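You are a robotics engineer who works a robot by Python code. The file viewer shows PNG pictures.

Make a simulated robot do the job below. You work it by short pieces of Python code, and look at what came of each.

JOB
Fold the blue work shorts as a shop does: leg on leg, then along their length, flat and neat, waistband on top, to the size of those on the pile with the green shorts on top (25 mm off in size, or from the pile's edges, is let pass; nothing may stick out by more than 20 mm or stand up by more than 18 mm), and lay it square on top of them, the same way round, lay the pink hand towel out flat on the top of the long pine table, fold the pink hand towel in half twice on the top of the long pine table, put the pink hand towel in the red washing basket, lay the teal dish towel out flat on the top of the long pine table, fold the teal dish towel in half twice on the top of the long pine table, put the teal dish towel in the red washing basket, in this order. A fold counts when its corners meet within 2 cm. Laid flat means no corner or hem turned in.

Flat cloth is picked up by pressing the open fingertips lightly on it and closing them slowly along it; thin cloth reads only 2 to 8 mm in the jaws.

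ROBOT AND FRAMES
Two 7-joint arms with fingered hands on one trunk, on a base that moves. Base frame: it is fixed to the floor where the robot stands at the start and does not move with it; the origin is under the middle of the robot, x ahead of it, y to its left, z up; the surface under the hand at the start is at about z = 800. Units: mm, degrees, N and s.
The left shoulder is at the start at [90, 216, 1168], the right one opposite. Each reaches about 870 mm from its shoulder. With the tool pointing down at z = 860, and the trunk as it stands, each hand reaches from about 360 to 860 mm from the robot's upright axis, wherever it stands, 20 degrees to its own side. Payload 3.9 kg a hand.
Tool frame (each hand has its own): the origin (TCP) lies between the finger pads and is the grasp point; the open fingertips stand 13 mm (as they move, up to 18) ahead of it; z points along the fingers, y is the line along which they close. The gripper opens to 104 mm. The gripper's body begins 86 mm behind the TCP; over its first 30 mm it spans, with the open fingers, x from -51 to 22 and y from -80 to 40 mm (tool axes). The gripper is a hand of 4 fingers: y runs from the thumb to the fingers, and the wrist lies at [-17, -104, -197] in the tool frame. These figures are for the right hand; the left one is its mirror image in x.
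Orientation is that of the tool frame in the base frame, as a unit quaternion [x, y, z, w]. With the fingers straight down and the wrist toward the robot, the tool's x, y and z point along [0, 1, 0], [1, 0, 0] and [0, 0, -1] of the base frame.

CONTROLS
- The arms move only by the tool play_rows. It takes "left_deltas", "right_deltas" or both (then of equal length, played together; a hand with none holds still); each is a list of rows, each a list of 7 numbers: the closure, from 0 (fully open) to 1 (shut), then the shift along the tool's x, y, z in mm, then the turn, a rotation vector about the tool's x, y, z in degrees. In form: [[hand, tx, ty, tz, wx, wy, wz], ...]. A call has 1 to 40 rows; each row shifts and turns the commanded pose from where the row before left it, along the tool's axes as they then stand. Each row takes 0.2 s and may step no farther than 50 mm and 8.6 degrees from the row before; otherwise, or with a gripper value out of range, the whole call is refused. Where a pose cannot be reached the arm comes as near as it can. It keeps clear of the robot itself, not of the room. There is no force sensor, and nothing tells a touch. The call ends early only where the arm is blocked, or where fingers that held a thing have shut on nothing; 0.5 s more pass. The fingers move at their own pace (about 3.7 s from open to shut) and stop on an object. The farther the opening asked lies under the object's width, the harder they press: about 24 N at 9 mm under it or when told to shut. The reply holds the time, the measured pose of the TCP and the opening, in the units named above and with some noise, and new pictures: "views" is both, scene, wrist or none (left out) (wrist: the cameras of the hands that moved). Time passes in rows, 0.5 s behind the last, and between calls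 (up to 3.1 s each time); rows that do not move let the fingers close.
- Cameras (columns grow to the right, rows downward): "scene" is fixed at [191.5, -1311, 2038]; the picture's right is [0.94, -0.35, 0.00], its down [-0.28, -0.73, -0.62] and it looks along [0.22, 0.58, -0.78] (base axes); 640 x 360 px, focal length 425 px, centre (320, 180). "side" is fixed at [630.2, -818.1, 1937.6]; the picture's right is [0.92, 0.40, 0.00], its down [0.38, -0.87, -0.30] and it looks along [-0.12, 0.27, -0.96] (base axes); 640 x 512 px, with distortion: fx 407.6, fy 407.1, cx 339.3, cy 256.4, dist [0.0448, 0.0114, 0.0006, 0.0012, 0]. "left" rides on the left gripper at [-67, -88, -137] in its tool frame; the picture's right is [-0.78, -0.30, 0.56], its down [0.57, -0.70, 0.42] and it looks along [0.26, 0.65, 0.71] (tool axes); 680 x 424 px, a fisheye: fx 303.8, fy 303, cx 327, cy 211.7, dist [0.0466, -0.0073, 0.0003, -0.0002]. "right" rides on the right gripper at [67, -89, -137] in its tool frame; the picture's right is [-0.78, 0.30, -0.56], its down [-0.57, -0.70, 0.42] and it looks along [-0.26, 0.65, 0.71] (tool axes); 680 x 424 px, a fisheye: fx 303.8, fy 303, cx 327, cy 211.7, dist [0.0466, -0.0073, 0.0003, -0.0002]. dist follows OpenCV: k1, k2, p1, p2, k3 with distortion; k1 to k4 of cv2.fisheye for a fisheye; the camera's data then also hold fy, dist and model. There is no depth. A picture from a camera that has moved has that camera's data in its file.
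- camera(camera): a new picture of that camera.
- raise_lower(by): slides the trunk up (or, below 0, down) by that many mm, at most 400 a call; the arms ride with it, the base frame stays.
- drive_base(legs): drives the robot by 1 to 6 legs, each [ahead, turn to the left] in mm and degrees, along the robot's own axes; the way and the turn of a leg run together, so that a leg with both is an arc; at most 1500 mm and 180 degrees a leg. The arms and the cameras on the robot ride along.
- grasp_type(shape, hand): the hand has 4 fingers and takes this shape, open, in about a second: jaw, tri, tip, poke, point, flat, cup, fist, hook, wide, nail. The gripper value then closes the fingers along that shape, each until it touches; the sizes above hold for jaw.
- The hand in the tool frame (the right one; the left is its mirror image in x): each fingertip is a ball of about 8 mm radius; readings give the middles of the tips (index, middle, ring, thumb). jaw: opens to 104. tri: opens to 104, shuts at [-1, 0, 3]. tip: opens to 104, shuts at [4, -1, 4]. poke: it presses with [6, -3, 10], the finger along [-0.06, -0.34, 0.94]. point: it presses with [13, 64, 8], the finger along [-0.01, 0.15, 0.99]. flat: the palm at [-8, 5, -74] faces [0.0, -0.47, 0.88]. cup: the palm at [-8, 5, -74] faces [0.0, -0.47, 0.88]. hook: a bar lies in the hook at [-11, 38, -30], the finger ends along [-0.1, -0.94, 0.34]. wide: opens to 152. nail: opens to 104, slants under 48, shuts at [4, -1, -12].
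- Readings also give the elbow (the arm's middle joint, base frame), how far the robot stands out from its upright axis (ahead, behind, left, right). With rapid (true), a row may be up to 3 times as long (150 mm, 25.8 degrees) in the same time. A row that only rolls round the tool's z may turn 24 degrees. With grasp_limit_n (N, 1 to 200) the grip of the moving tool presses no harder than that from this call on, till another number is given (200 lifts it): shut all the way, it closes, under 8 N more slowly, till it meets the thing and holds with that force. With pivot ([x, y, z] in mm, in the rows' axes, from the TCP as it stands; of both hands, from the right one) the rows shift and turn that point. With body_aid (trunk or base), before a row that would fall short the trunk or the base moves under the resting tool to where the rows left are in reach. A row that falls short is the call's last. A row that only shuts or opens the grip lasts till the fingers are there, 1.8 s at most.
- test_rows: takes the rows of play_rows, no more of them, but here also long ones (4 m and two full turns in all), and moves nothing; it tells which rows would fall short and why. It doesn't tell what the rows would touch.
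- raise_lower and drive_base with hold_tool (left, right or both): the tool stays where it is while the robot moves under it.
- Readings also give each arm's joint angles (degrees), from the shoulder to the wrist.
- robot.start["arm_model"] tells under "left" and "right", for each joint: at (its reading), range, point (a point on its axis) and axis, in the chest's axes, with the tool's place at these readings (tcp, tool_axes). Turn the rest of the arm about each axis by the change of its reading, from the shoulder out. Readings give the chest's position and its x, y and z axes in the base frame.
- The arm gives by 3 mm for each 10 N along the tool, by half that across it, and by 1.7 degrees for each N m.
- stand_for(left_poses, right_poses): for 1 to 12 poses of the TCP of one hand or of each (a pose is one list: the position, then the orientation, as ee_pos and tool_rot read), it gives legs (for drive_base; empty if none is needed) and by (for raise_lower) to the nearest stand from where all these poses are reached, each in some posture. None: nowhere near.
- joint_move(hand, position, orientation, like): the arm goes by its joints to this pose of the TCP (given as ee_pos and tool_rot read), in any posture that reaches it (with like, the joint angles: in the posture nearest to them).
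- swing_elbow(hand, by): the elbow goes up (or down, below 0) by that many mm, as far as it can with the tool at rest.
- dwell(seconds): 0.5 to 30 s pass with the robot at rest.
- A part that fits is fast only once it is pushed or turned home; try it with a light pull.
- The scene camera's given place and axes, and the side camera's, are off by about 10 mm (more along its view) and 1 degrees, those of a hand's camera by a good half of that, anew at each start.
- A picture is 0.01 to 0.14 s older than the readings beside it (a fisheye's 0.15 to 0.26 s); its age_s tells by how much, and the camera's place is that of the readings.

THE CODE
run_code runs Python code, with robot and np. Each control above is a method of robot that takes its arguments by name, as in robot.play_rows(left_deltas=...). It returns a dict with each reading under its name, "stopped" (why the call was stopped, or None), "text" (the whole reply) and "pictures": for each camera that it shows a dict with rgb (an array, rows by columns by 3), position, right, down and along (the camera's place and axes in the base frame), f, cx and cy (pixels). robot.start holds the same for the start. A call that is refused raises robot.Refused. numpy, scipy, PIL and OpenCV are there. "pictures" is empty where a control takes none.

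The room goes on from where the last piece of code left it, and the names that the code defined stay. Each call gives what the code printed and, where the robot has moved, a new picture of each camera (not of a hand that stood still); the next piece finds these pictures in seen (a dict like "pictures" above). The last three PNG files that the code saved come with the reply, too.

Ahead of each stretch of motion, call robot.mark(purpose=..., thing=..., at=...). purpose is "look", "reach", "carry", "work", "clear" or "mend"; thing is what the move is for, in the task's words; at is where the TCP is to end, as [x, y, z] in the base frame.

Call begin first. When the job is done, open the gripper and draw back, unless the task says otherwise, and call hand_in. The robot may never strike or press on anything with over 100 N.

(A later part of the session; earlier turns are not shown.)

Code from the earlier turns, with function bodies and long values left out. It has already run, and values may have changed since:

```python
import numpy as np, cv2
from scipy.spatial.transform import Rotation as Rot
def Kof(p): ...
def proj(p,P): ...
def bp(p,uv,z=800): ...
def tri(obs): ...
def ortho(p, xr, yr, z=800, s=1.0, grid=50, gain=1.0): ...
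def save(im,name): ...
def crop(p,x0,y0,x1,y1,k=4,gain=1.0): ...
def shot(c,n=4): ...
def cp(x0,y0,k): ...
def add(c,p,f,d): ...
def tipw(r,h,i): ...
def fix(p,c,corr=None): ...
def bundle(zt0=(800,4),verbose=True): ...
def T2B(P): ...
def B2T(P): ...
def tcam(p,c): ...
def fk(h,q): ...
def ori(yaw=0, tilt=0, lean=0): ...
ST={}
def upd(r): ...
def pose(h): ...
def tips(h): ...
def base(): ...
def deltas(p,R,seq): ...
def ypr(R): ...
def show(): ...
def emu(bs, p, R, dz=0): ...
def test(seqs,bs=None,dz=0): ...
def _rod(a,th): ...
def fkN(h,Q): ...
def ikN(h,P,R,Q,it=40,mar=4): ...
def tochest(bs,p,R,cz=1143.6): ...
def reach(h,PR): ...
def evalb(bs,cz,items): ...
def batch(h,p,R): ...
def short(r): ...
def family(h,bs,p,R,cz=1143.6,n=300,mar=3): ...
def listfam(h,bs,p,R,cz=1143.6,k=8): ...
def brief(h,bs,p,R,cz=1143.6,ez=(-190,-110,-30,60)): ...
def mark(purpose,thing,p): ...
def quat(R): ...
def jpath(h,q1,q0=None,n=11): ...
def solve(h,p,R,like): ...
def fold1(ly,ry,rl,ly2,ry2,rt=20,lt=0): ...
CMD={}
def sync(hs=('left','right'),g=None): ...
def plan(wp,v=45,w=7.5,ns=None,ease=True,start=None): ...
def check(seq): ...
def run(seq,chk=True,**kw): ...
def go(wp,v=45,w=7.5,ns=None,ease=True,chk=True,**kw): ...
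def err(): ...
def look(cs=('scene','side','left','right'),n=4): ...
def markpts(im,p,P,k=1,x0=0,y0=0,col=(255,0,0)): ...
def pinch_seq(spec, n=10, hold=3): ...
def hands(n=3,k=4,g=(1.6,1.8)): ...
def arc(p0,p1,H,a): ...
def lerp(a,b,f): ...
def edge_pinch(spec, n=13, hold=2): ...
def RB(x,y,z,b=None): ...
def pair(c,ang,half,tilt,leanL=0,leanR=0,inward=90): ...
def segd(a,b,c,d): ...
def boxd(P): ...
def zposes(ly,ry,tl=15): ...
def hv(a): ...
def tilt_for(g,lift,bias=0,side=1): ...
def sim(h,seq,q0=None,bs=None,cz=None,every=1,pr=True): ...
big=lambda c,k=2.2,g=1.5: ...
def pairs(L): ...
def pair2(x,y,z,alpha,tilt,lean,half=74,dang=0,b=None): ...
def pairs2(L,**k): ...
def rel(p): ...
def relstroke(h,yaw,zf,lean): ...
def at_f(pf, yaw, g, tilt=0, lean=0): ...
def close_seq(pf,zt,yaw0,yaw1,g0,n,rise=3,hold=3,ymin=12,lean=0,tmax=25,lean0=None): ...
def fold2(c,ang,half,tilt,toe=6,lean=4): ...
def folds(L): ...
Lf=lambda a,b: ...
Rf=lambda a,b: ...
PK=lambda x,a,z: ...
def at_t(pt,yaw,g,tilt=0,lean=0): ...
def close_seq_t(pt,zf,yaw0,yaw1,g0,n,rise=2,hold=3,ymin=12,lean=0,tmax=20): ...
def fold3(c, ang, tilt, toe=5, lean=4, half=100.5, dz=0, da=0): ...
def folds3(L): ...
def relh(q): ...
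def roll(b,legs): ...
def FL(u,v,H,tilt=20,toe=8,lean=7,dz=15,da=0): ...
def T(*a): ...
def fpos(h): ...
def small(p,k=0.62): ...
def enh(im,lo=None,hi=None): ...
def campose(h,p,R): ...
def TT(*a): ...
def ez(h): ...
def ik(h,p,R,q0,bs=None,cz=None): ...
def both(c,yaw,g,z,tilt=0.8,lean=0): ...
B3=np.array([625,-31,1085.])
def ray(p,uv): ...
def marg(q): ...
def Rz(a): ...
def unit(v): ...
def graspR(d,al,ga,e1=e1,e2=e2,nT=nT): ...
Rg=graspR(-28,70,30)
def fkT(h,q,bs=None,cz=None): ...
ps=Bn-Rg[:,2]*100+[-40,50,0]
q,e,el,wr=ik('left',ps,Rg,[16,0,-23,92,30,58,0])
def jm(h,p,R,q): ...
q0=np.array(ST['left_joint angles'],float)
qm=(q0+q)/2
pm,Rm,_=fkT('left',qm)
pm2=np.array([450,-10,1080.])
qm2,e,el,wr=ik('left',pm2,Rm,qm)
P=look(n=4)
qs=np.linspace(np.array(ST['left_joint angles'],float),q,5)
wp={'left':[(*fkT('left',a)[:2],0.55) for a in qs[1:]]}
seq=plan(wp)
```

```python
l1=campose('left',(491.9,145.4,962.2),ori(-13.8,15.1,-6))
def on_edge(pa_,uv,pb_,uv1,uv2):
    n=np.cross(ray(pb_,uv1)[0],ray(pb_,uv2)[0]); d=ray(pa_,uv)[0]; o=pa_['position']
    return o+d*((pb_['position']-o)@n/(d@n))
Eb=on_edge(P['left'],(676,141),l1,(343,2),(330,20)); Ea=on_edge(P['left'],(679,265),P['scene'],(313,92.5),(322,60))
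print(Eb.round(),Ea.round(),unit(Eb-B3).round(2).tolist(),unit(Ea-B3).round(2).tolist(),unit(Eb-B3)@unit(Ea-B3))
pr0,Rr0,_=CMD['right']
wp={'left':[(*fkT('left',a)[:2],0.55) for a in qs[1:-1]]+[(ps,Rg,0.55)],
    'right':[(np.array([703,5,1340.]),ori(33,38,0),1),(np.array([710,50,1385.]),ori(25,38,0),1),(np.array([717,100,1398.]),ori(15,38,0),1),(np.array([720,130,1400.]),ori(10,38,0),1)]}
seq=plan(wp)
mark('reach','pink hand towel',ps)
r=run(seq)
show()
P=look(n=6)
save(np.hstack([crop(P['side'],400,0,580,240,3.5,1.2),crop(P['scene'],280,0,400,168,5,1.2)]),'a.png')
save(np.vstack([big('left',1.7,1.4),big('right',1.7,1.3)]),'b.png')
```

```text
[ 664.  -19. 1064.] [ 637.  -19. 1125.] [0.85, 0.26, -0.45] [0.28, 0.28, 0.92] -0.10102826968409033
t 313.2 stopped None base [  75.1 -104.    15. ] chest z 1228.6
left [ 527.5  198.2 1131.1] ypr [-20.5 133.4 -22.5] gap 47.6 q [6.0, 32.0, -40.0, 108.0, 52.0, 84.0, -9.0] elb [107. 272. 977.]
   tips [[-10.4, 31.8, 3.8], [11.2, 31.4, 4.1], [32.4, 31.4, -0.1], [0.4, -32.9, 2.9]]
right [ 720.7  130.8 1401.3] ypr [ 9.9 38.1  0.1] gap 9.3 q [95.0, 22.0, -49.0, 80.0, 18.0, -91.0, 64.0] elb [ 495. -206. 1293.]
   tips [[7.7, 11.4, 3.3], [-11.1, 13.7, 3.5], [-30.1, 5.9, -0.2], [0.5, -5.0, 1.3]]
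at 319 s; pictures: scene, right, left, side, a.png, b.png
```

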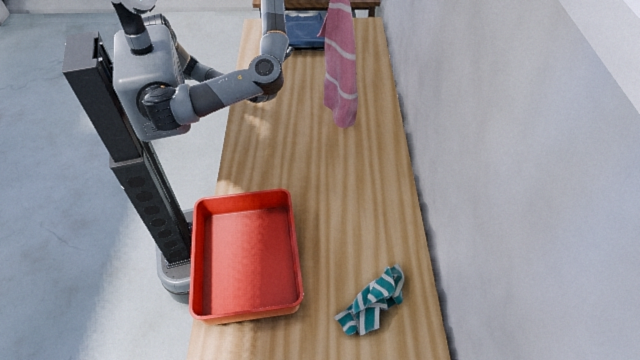

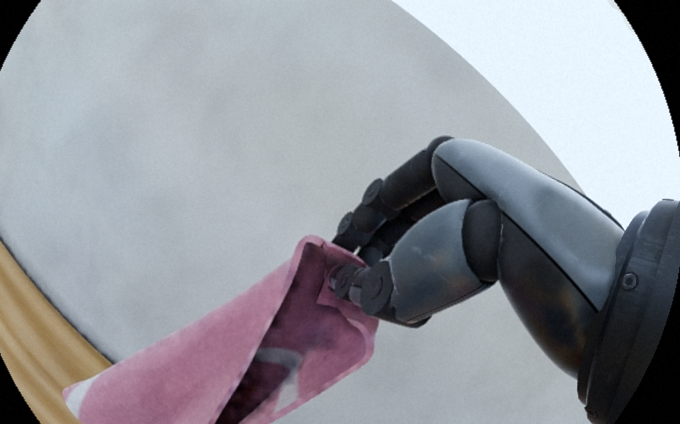

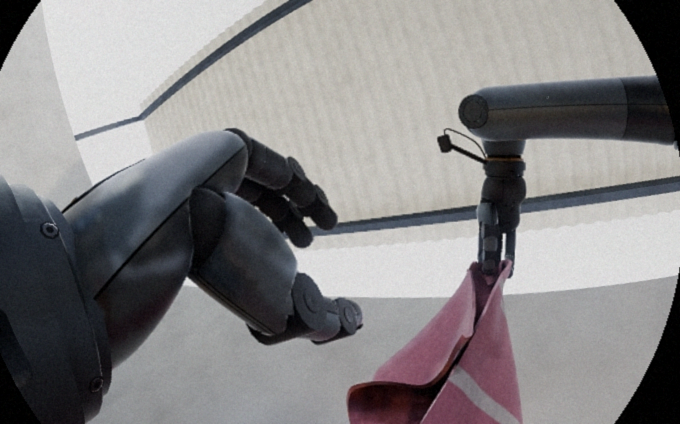

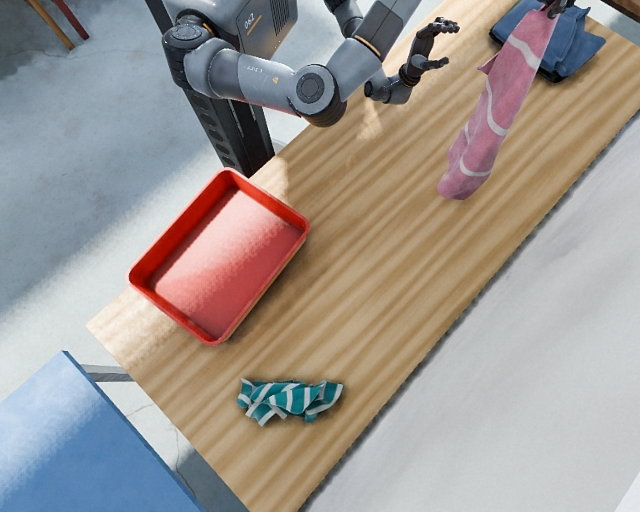

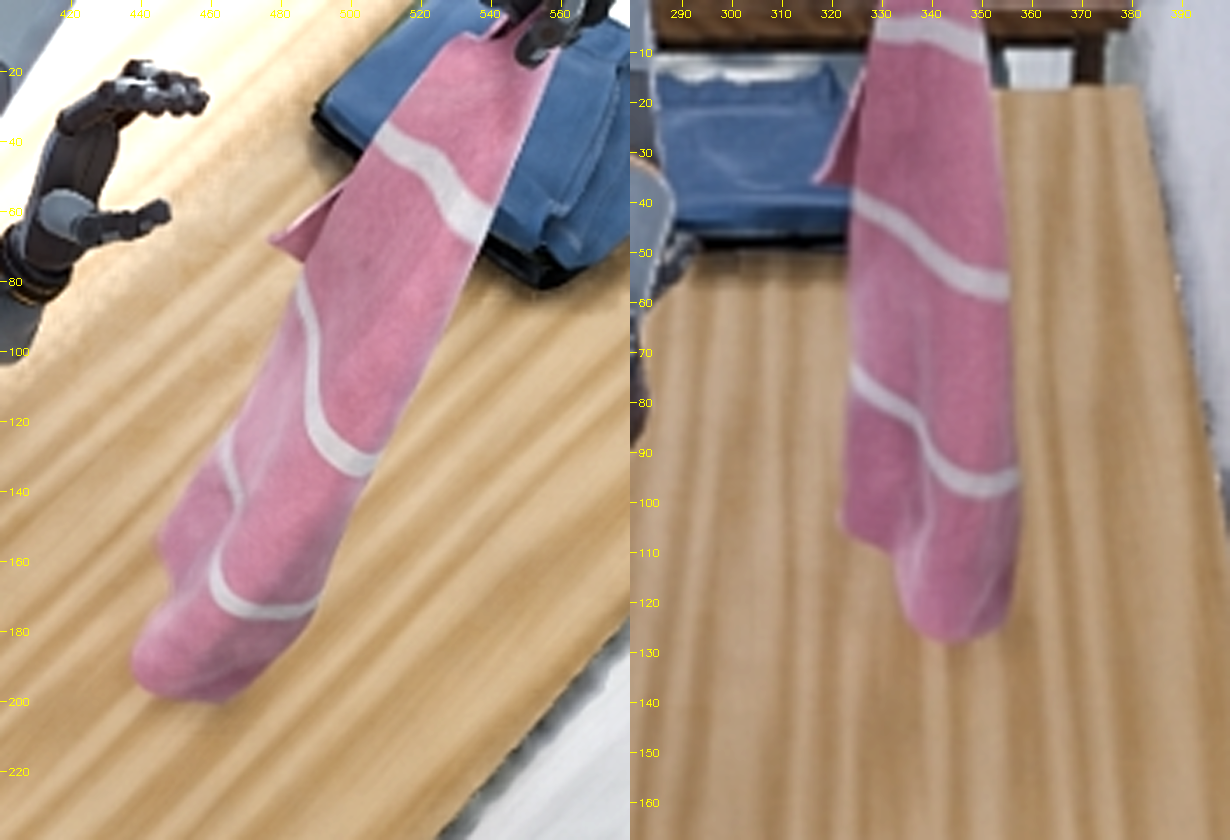

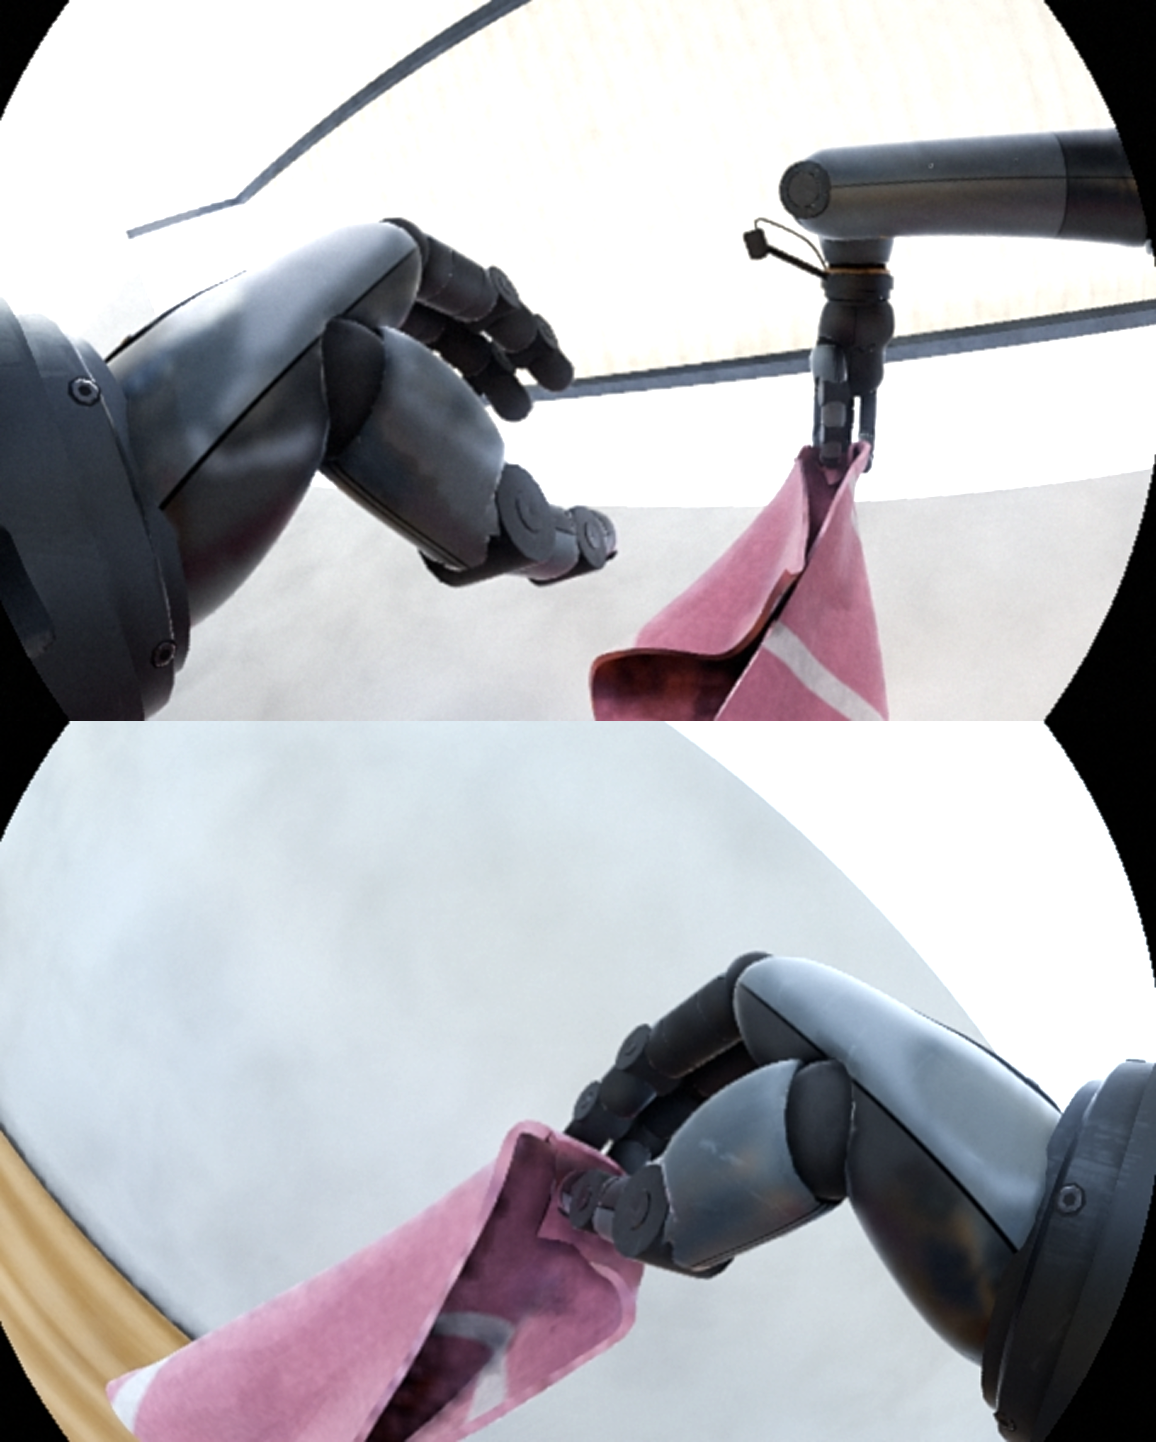

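```python
save(crop(P['left'],335,250,535,424,6,1.7),'a.png')
save(np.hstack([crop(P['side'],468,40,508,90,14,1.2),crop(P['scene'],306,5,346,55,14,1.2)]),'b.png')
print('B',T(('side',(477,68)),('scene',(316.5,36)),('left',(467,336))))
```

```text
B (array([ 645.,  141., 1195.]), array([2.5, 2.8, 3.7]))
at 319 s; pictures: a.png, b.png
```

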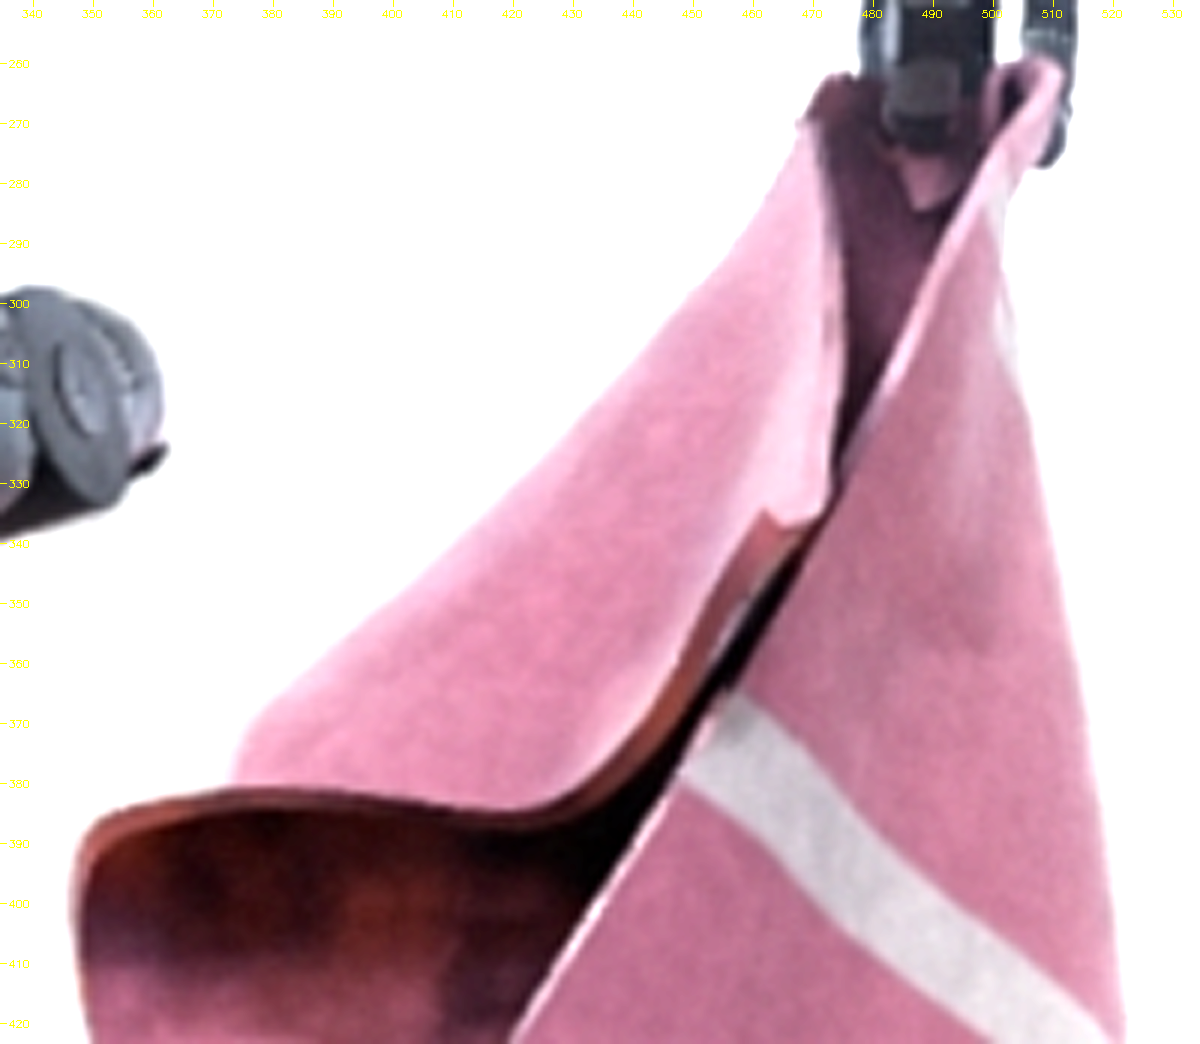

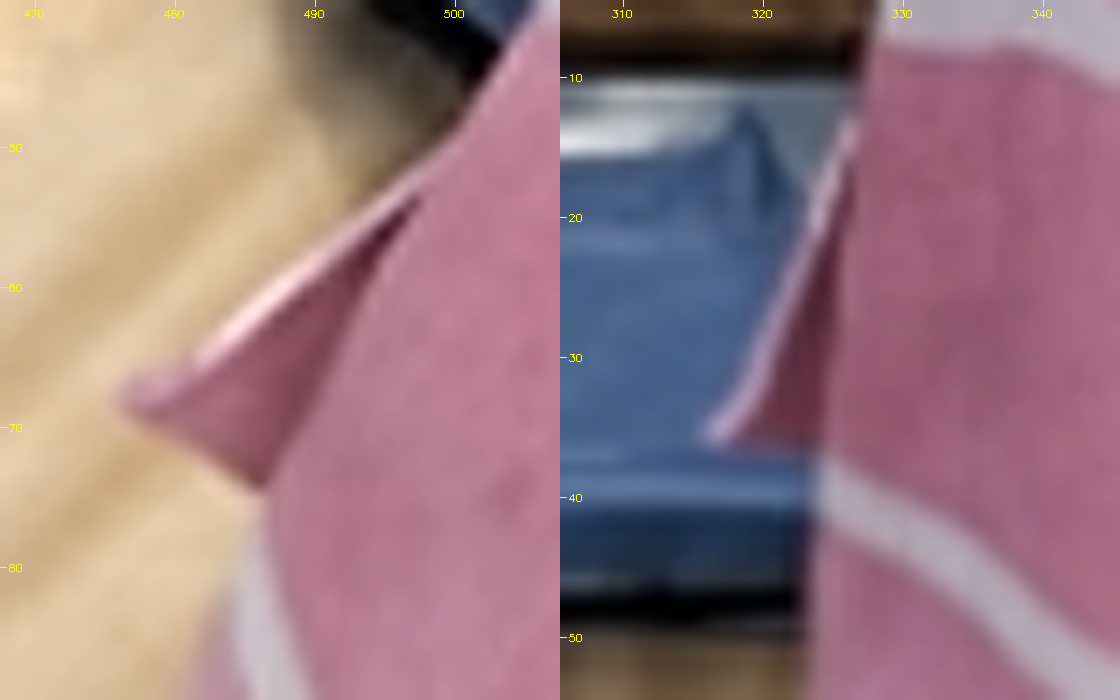

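```python
B3=T(('side',(476,68.5)),('scene',(316,35.8)),('left',(462,334.5))); print('B',B3); B3=B3[0]
for uv in [(455,345),(448,359),(440,372),(428,382)]:
    print('bottom',uv,on_edge(P['left'],uv,P['scene'],(316,36),(324,37.3)).round(), on_edge(P['left'],uv,P['side'],(476,68.5),(486.3,74.6)).round())
for uv in [(472,332),(474,315),(474,295)]:
    print('AB',uv,on_edge(P['left'],uv,P['scene'],(319,32.5),(326,13)).round(), on_edge(P['left'],uv,P['side'],(482,65),(499,50)).round())
print('long edge at stripe1',T(('left',(452,372)),('side',(508,37)),('scene',(329,6))))
for uv in [(440,391),(421,421)]:
    print('long',uv,on_edge(P['left'],uv,P['scene'],(326,15),(324,38)).round(), on_edge(P['left'],uv,P['side'],(497,54),(486,75)).round())
```

```text
B (array([ 642.,  143., 1193.]), array([0.8, 2.6, 2. ]))
bottom (455, 345) [ 652.  149. 1188.] [ 653.  149. 1188.]
bottom (448, 359) [ 664.  155. 1182.] [ 665.  155. 1183.]
bottom (440, 372) [ 674.  162. 1175.] [ 675.  162. 1176.]
bottom (428, 382) [ 680.  172. 1168.] [ 679.  172. 1167.]
AB (472, 332) [ 645.  134. 1196.] [ 648.  135. 1199.]
AB (474, 315) [ 656.  137. 1230.] [ 660.  138. 1234.]
AB (474, 295) [ 675.  144. 1284.] [ 680.  145. 1290.]
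long edge at stripe1 (array([ 692.,  181., 1251.]), array([52.2, 29.5, 30. ]))
long (440, 391) [ 667.  156. 1150.] [ 666.  155. 1149.]
long (421, 421) [ 665.  163. 1120.] [ 664.  162. 1119.]
at 319 s; pictures: none, as the robot has not moved
```

```python
def hs(yaw,pitch,roll):
    # handshake pose: z along yaw/pitch, y to the left, rolled up by roll
    z=np.cos(np.radians(pitch))*hv(yaw)+np.sin(np.radians(pitch))*np.array([0,0,1.]); y=hv(yaw+90); up=np.cross(z,y)
    y=np.cos(np.radians(roll))*y+np.sin(np.radians(roll))*up
    return np.column_stack([np.cross(y,z),y,z])
Pp=np.array([659.5,144.5,1209.5])
for a in [(8,0,5),(8,10,10),(0,10,15),(5,15,20),(12,10,20)]:
    R=hs(*a); p=Pp-R@[0,0,3.5]
    s=plan({'left':[(p-R[:,2]*70,R,0.62),(p,R,0.62)]})
    o=sim('left',s['left'],pr=False)[-1]; print(a,len(s['left']),o[0].round(),round(o[1]),o[2].round(),o[3].round(),check(s))
```

```text
(8, 0, 5) 13 [ 16. -15. -20. 123. 111.  63. -62.] 0 [202.  71. 968.] [ 476.   15. 1184.] None
(8, 10, 10) 11 [ 16.  -5. -24. 120. 103.  61. -47.] 0 [197. 113. 960.] [ 484.   19. 1141.] None
(0, 10, 15) 11 [ 15.   3. -23. 124. 114.  55. -49.] 0 [185. 156. 956.] [ 470.   48. 1132.] None
(5, 15, 20) 10 [ 16.   3. -27. 118.  98.  57. -40.] 0 [191. 152. 958.] [ 488.   37. 1108.] None
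(12, 10, 20) 10 [ 16.  -5. -26. 117.  93.  61. -49.] 0 [199. 114. 960.] [ 495.   15. 1124.] None
at 319 s; pictures: scene, side
```

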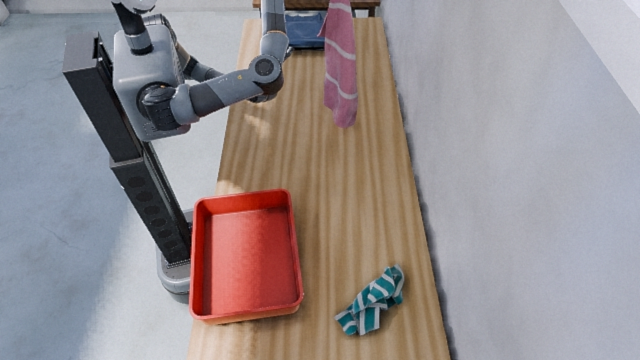

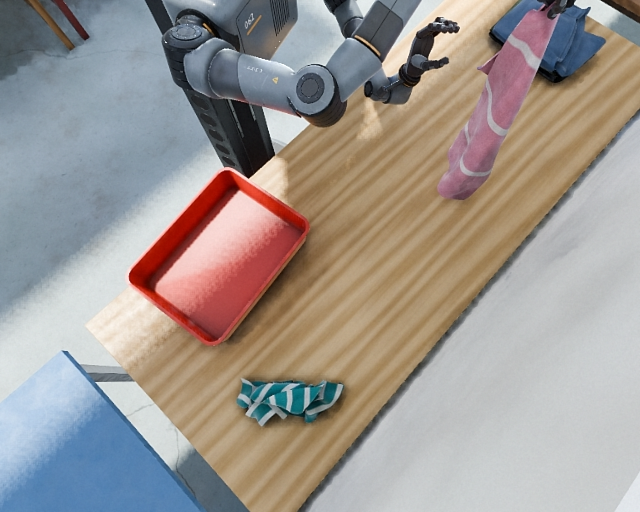

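```python
Rb_=hs(5,12,15); pb=Pp-Rb_@[0,0,3.5]
s=plan({'left':[(pb-Rb_[:,2]*85+[0,10,-15],hs(5,18,30),0.62),(pb-Rb_[:,2]*45,Rb_,0.66)]})
mark('reach','pink hand towel',pb)
r=run(s); show(); err()
P=look(('left','side','scene'),n=4)
save(crop(P['left'],250,150,490,400,4,1.6),'a.png')
save(np.hstack([crop(P['side'],440,20,520,100,8,1.2),crop(P['scene'],285,0,345,60,640/60,1.2)]),'b.png')
print(proj(P['left'],B3))
```

```text
t 321.5 stopped None base [  75.1 -104.    15. ] chest z 1229.0
left [ 612.8  139.9 1199. ] ypr [-33.4 129.9 -71.1] gap 35.4 q [13.0, 12.0, -32.0, 129.0, 107.0, 69.0, -43.0] elb [170. 191. 956.]
   tips [[-8.7, 24.9, 4.5], [11.0, 26.2, 3.6], [31.6, 26.2, 1.4], [0.0, -25.8, 3.1]]
right [ 720.7  130.9 1401. ] ypr [ 9.9 38.1  0.1] gap 9.3 q [95.0, 22.0, -49.0, 81.0, 18.0, -91.0, 64.0] elb [ 496. -207. 1293.]
   tips [[7.7, 11.4, 3.3], [-11.1, 13.7, 3.5], [-30.1, 5.9, -0.2], [0.5, -5.0, 1.3]]
left cmd [ 612.2  140.4 1199.4] g 0.66 err [ 0.5 -0.5 -0.4] rot [ 0.1  0.  -0.3] gap 35.4 
    tipsT [[612.2, 161.8, 1214.3], [614.7, 168.3, 1195.8], [616.2, 173.7, 1175.9], [619.3, 115.4, 1193.2]] 
    tool [[-8.7, 24.9, 4.5], [11.0, 26.2, 3.6], [31.6, 26.2, 1.4], [0.0, -25.8, 3.1]]
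right cmd [ 720.  130. 1400.] g 1.00 err [0.7 0.9 1. ] rot [-0.1 -0.   0.1] gap 9.3 
    tipsT [[730.2, 140.3, 1405.4], [735.3, 122.2, 1406.7], [730.3, 102.0, 1404.8], [717.5, 130.8, 1396.9]] 
    tool [[7.7, 11.4, 3.3], [-11.1, 13.7, 3.5], [-30.1, 5.9, -0.2], [0.5, -5.0, 1.3]]
[336.5 287.1]
at 322 s; pictures: scene, left, side, a.png, b.png
```

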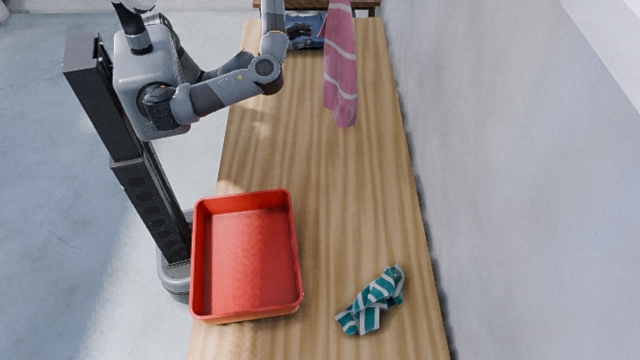

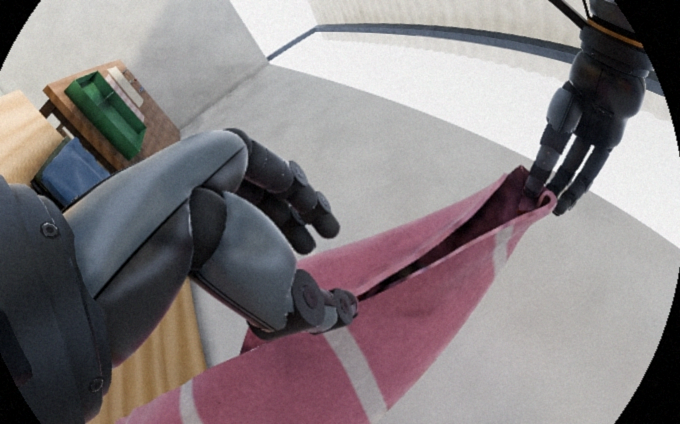

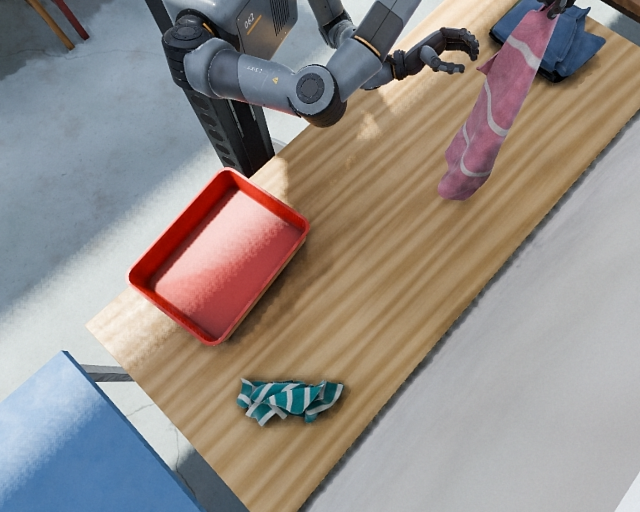

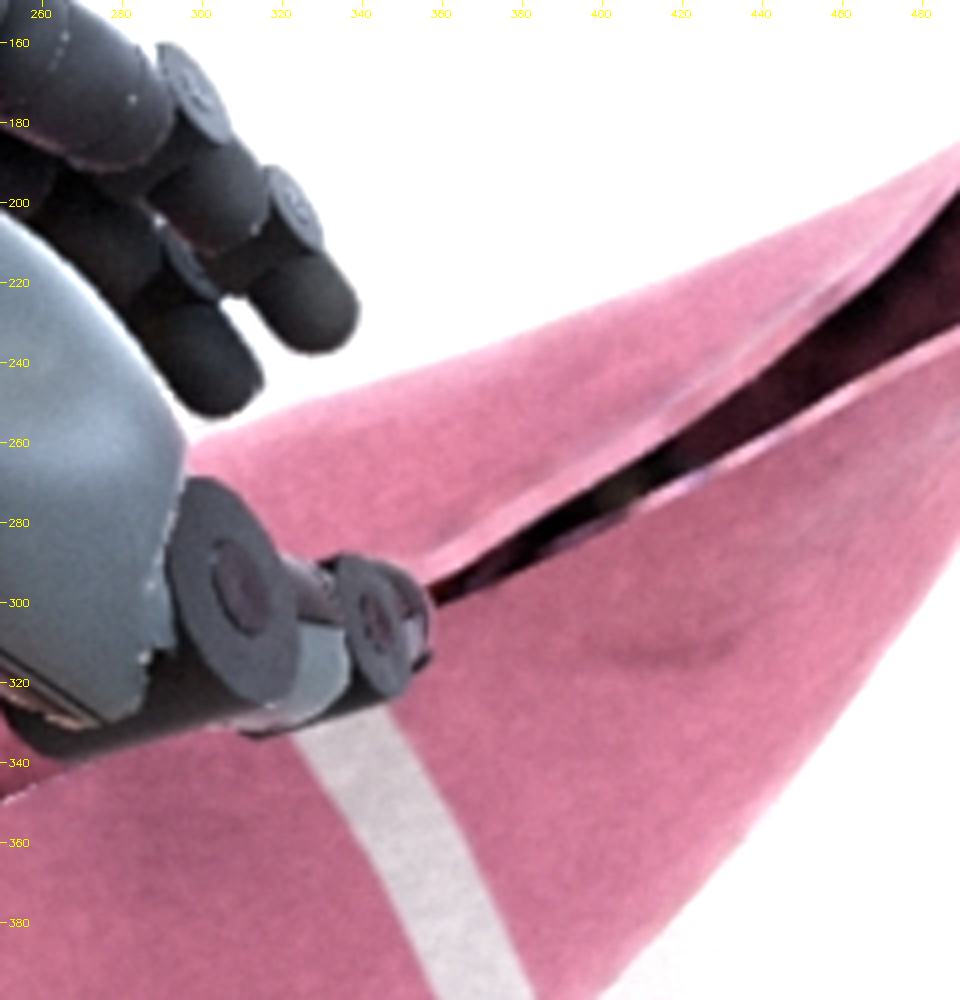

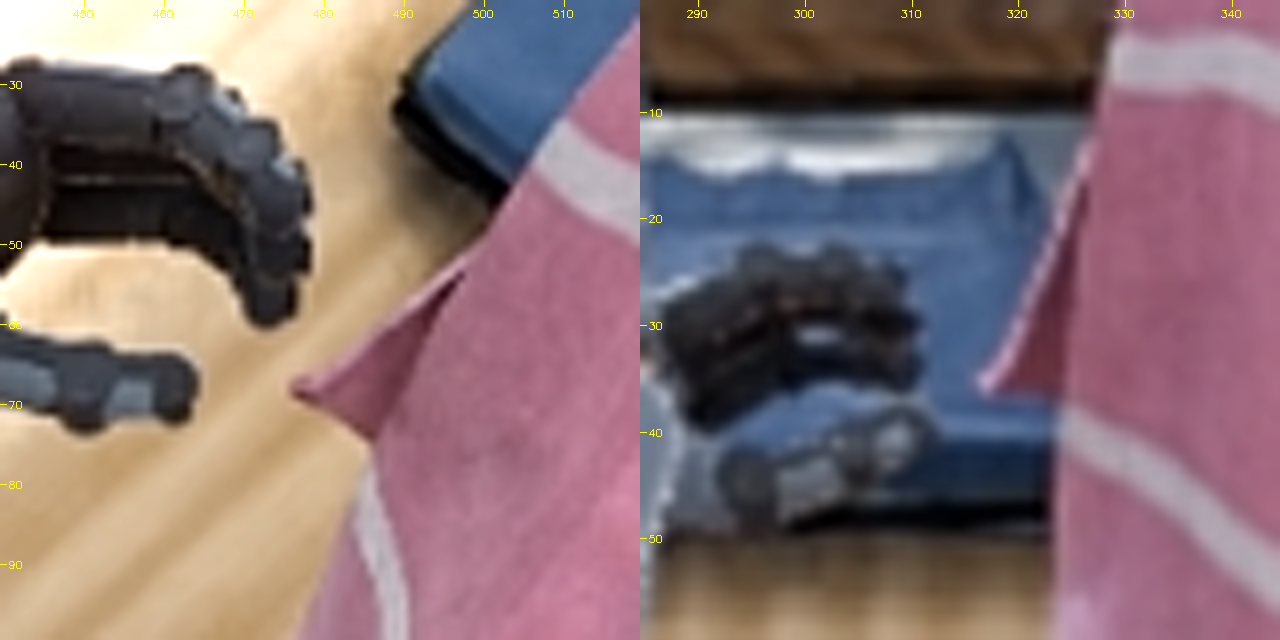

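```python
th=T(('side',(461.3,67.3)),('scene',(309,39.8))); print(th, tips('left')[3], T(('side',(476,68.5)),('scene',(316.3,35.8))))
off=np.clip(tips('left')[3]-th[0],-6,6); print(off)
```

```text
(array([ 615.,  129., 1189.]), array([0.2, 0.2])) [ 619.3  115.4 1193.2] (array([ 642.,  145., 1193.]), array([1.1, 1.1]))
[ 4.3 -6.   4.2]
at 322 s; pictures: none, as the robot has not moved
```

```python
l2=campose('left',(527.5,198.2,1131.1),ori(-20.5,133.4,-22.5))
for uv in [(472,332),(474,315),(474,295)]: print(uv,on_edge(l2,uv,P['left'],(357,293),(420,254)).round())
for uv in [(465,350),(452,372),(440,391)]: print('long',uv,on_edge(l2,uv,P['left'],(358,302),(420,272)).round())
print(proj(P['side'],tips('left')[3]),proj(P['scene'],tips('left')[3]),proj(P['side'],tips('left')[0]),proj(P['scene'],tips('left')[0]))
```

```text
(472, 332) [ 653.  136. 1201.]
(474, 315) [ 667.  139. 1238.]
(474, 295) [ 698.  148. 1309.]
long (465, 350) [ 681.  146. 1205.]
long (452, 372) [ 682.  154. 1179.]
long (440, 391) [ 683.  160. 1158.]
[459.6  70.4] [310.2  40.8] [473.2  48.2] [308.  28.]
at 322 s; pictures: none, as the robot has not moved
```

```python
Pp=np.array([662.5,142,1210]); pb=Pp-Rb_@[0,0,3.5]
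s=plan({'left':[(pb,Rb_,0.7)]},ns=[4])
s['left']+=[(pb,Rb_,g) for g in (0.76,0.82,0.88,0.94,1,1,1,1)]
r=run(s,grasp_limit_n=15); err()
P=look(('left','side','scene','right'),n=4)
save(crop(P['left'],250,150,490,400,4,1.6),'a.png')
save(np.hstack([crop(P['side'],450,20,530,100,8,1.2),crop(P['scene'],290,0,350,60,640/60,1.2)]),'b.png')
```

```text
left cmd [ 659.1  141.7 1209.3] g 1.00 err [ 0.7  0.6 -0.4] rot [ 0.1  0.  -0.1] gap 4.6 
    tipsT [[661.2, 150.3, 1219.5], [664.6, 154.0, 1201.2], [665.1, 155.9, 1181.9], [661.4, 138.2, 1207.8]] 
    tool [[-7.6, 10.1, 4.3], [11.3, 8.6, 4.1], [30.2, 5.5, 0.8], [0.2, -4.4, 1.0]]
right cmd [ 720.  130. 1400.] g 1.00 err [0.8 0.7 0.8] rot [-0.1 -0.   0.1] gap 9.3 
    tipsT [[730.3, 140.2, 1405.2], [735.5, 122.0, 1406.5], [730.4, 101.8, 1404.6], [717.6, 130.7, 1396.7]] 
    tool [[7.7, 11.4, 3.3], [-11.1, 13.7, 3.5], [-30.1, 5.9, -0.2], [0.5, -5.0, 1.3]]
at 329 s; pictures: scene, left, side, a.png, b.png
```

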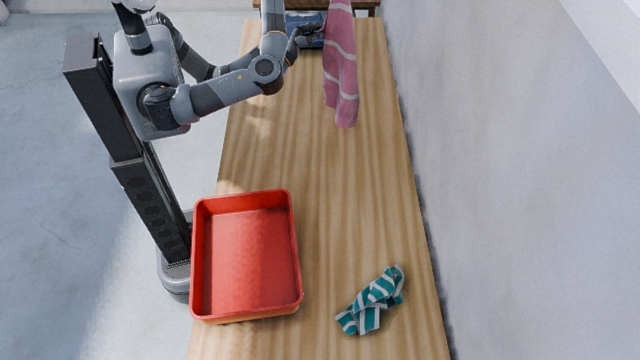

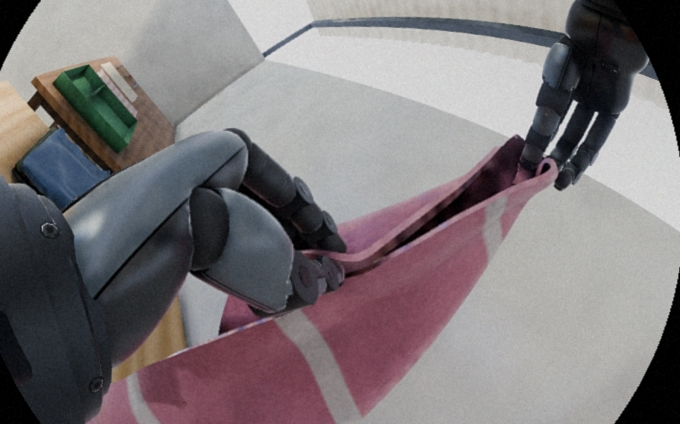

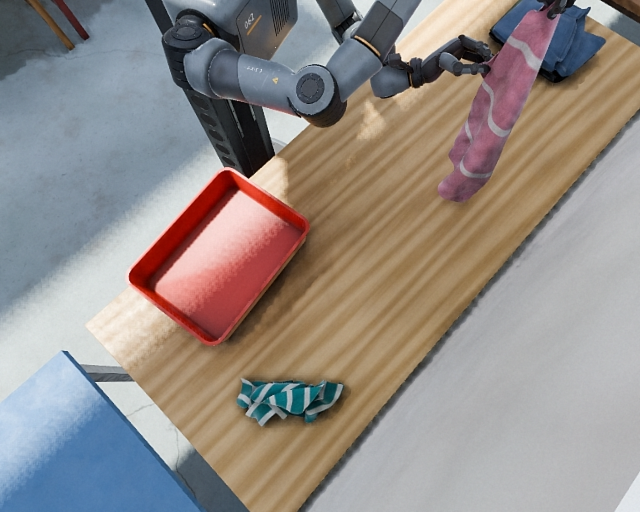

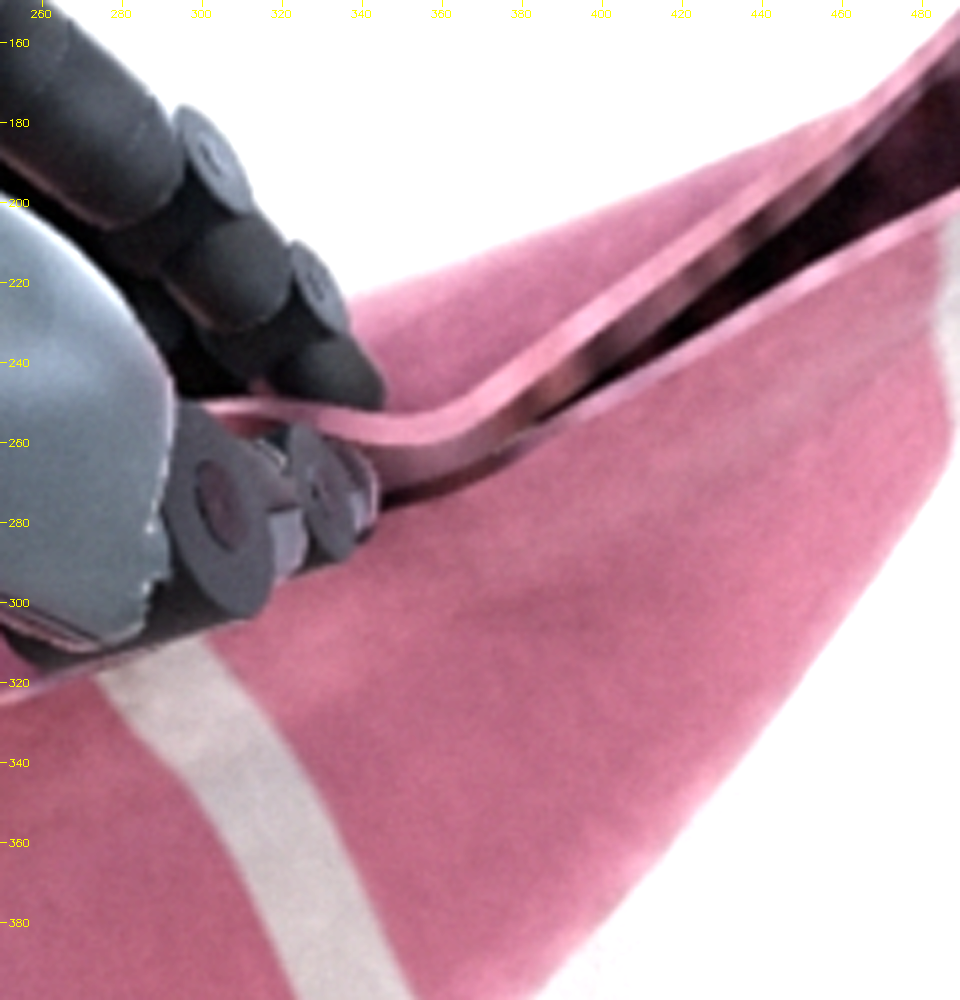

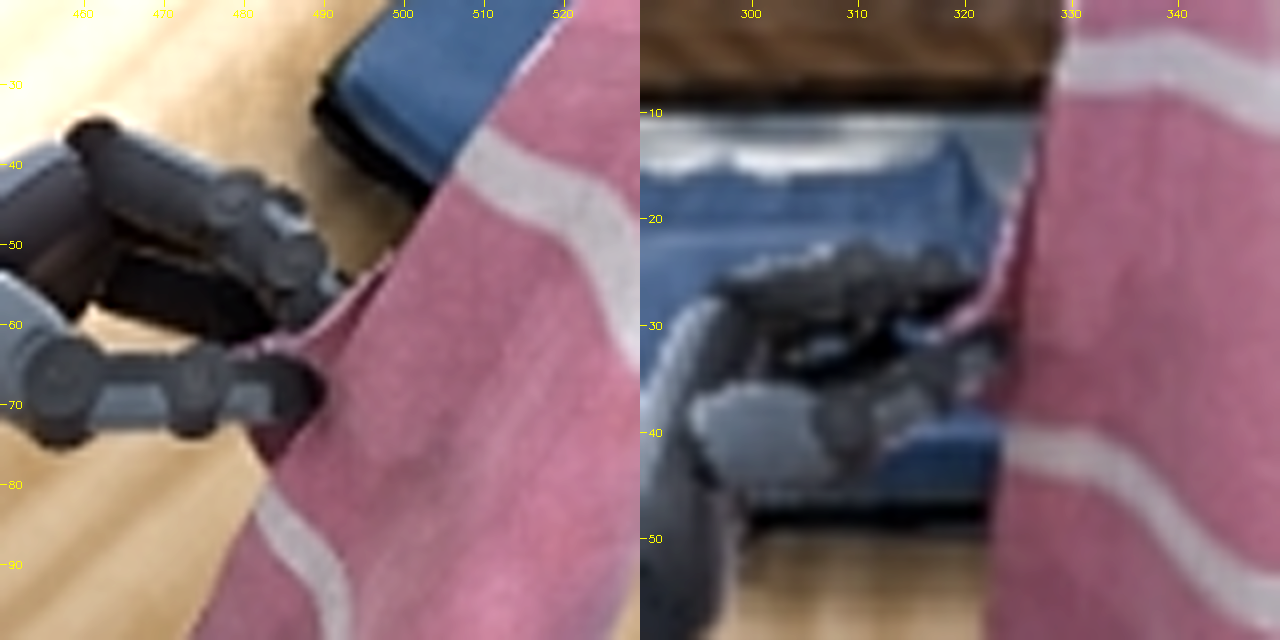

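```python
save(np.hstack([crop(P['side'],420,120,520,220,6,1.2),crop(P['scene'],305,70,375,140,600/70,1.2)]),'a.png')
print(ST['trunk travel left (down, up)'])
pR=CMD['right'][0]; pL=CMD['left'][0]; RL0=CMD['left'][1]; RR0=CMD['right'][1]
from scipy.spatial.transform import Slerp
def slerp(R0,R1,f): return Slerp([0,1],Rot.from_matrix([R0,R1]))(f).as_matrix()
cen=RB(640,20,0); pR1=cen-hv(105)*100+[0,0,1370]; pL1=cen+hv(105)*100+[0,0,1400]
RL1=ori(-15,48,0); RR1=ori(60,40,0)
d0=pL-pR; d1=pL1-pR1; print(np.linalg.norm(d0),np.linalg.norm(d1))
wp={'left':[],'right':[]}
for f in (0.25,0.5,0.75,1):
    a=pR+(pR1-pR)*f; d=unit(unit(d0)*(1-f)+unit(d1)*f)*(np.linalg.norm(d1) if f==1 else 192)
    wp['right'].append((a,slerp(RR0,RR1,f),1)); wp['left'].append((a+d,slerp(RL0,RL1,f),1))
seq=plan(wp,v=35,w=7)
sim('left',seq['left'],every=2); sim('right',seq['right'],every=2); print(check(seq))
print([round(np.linalg.norm(a[0]-b[0])) for a,b in zip(seq['left'],seq['right'])])
```

```text
[-682.0, 258.0]
200.5593869525126 202.2374841615668
0 [ 658.  143. 1210.] e 0.0 [23, 13, -30, 121, 112, 69, -43] el [211. 207. 976.] wr [ 481.   37. 1126.] box 298.0
2 [ 652.  153. 1218.] e 0.0 [21, 22, -26, 127, 123, 62, -53] el [193. 248. 984.] wr [ 460.   75. 1134.] box 288.0
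4 [ 646.  167. 1233.] e 0.0 [21, 33, -19, 131, 140, 55, -64] el [ 177.  301. 1010.] wr [ 441.  123. 1156.] box 282.0
6 [ 642.  190. 1260.] e 1.9 [34, 65, -25, 132, 160, 57, -55] el [ 164.  401. 1146.] wr [ 428.  177. 1195.] box 289.0
8 [ 642.  197. 1294.] e 13.4 [134, 83, -131, 131, 160, 59, -12] el [ 156.  363. 1418.] wr [ 426.  227. 1242.] box 312.0
10 [ 649.  199. 1337.] e 15.5 [152, 82, -143, 125, 160, 40, -14] el [ 126.  347. 1447.] wr [ 435.  256. 1311.] box 337.0
12 [ 655.  194. 1370.] e 17.9 [158, 81, -143, 117, 160, 20, -19] el [ 116.  338. 1458.] wr [ 450.  273. 1378.] box 361.0
14 [ 661.  181. 1396.] e 15.7 [162, 75, -143, 109, 160, 5, -20] el [ 121.  313. 1483.] wr [ 465.  269. 1439.] box 382.0
15 [ 662.  178. 1400.] e 14.5 [162, 73, -143, 108, 160, 2, -20] el [ 123.  307. 1488.] wr [ 468.  266. 1451.] box 385.0
0 [ 720.  126. 1399.] e 0.0 [93, 24, -48, 83, 19, -90, 64] el [ 496. -214. 1288.] wr [ 524.   70. 1490.] box 380.0
2 [ 719.  108. 1396.] e 0.0 [89, 28, -45, 90, 21, -86, 60] el [ 505. -245. 1272.] wr [ 530.   31. 1485.] box 374.0
4 [ 718.   88. 1391.] e 0.0 [83, 33, -41, 97, 25, -81, 55] el [ 509. -278. 1255.] wr [ 539.  -12. 1480.] box 370.0
6 [ 717.   67. 1387.] e 0.0 [78, 38, -36, 102, 31, -76, 49] el [ 508. -309. 1238.] wr [ 552.  -54. 1475.] box 369.0
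8 [ 717.   47. 1383.] e 0.0 [73, 42, -31, 106, 38, -70, 42] el [ 505. -337. 1224.] wr [ 567.  -94. 1469.] box 371.0
10 [ 716.   26. 1379.] e 0.0 [69, 45, -26, 108, 48, -66, 34] el [ 498. -363. 1213.] wr [ 584. -132. 1464.] box 377.0
12 [ 715.    6. 1374.] e 0.0 [65, 48, -21, 108, 59, -62, 25] el [ 491. -384. 1204.] wr [ 603. -168. 1459.] box 390.0
14 [ 714.  -12. 1371.] e 0.0 [62, 50, -16, 107, 70, -60, 15] el [ 485. -398. 1198.] wr [ 622. -197. 1454.] box 405.0
15 [ 714.  -16. 1370.] e 0.0 [62, 50, -15, 107, 72, -60, 13] el [ 484. -400. 1197.] wr [ 625. -203. 1453.] box 409.0
{'left hand would fall short': 'row 8, 9, 10, 11, 12, 13, 14, 15 (row 8: joint 5 at its end (1 is at the shoulder); short by 13.0 mm and 5.0 degrees; another posture of the arm reaches the last pose; with body_aid the robot looks for a place from which the rows are in reach)'}
[200, 198, 195, 193, 191, 191, 192, 192, 190, 188, 190, 194, 198, 200, 202, 202]
at 329 s; pictures: scene, side, a.png
```

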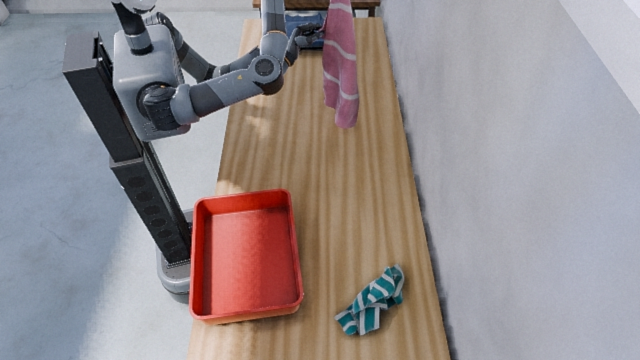

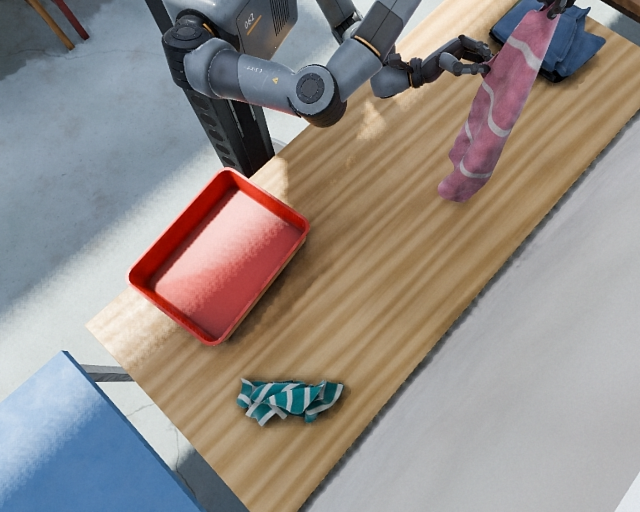

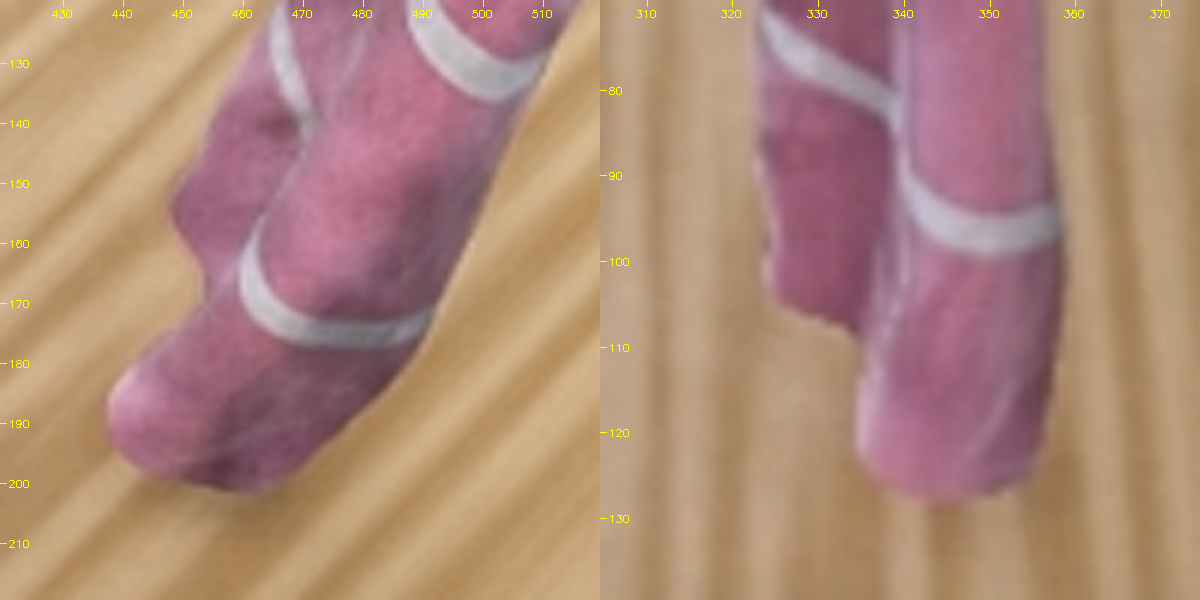

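```python
print('D',T(('side',(448,154)),('scene',(324,103))),'bottom',T(('side',(460,201)),('scene',(346,128))))
q0=np.array(ST['left_joint angles'],float); print(q0.round())
for RLt,pLt in [(ori(-15,45,0),pL1),(ori(-20,35,0),pL1)]:
    q1,e,el,wr=ik('left',pLt,RLt,[55,45,-20,110,55,-55,25]); print(q1.round(),e,el.round(),wr.round())
    for f in np.linspace(0,1,9):
        p_,R_,pts=fkT('left',q0+(q1-q0)*f); print(round(f,2),p_.round(),np.round(ypr(R_)),round(np.linalg.norm(p_-pR)),round(np.linalg.norm(p_-(pR+(pR1-pR)*f))))
```

```text
D (array([673., 132., 891.]), array([3.2, 3.2])) bottom (array([775., 112., 762.]), array([10.8, 10.8]))
[ 23.  12. -30. 120. 111.  70. -41.]
[ 60.  53. -14. 113.  53. -62.  28.] 2.802769936148128e-13 [ 269.  365. 1194.] [ 461.  249. 1465.]
0.0 [ 657.  144. 1209.] [-33. 130. -71.] 201 201
0.12 [ 660.  122. 1293.] [-46. 134. -51.] 123 119
0.25 [ 654.   85. 1352.] [-50. 126. -34.] 94 77
0.38 [ 646.   47. 1382.] [-53. 113. -20.] 112 77
0.5 [ 646.   23. 1388.] [-53.  98. -11.] 131 79
0.62 [ 653.   23. 1382.] [-50.  81.  -6.] 128 65
0.75 [ 664.   51. 1376.] [-43.  66.  -3.] 100 60
0.88 [ 671.  105. 1380.] [-31.  54.  -1.] 59 112
1.0 [ 662.  178. 1400.] [-15.  45.  -0.] 75 202
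[ 68.  54. -16. 105.  68. -70.  20.] 2.9841907387682103e-13 [ 280.  362. 1230.] [ 482.  261. 1501.]
0.0 [ 657.  144. 1209.] [-33. 130. -71.] 201 201
0.12 [ 668.  114. 1291.] [-45. 131. -51.] 122 117
0.25 [ 669.   72. 1347.] [-50. 122. -34.] 94 71
0.38 [ 666.   33. 1376.] [-53. 109. -21.] 114 68
0.5 [ 667.   11. 1382.] [-54.  93. -12.] 132 69
0.62 [ 673.   14. 1376.] [-52.  76.  -7.] 128 51
0.75 [ 679.   46. 1372.] [-45.  60.  -4.] 97 44
0.88 [ 679.  103. 1379.] [-35.  46.  -2.] 53 107
1.0 [ 662.  178. 1400.] [-20.  35.  -0.] 75 202
at 329 s; pictures: none, as the robot has not moved
```

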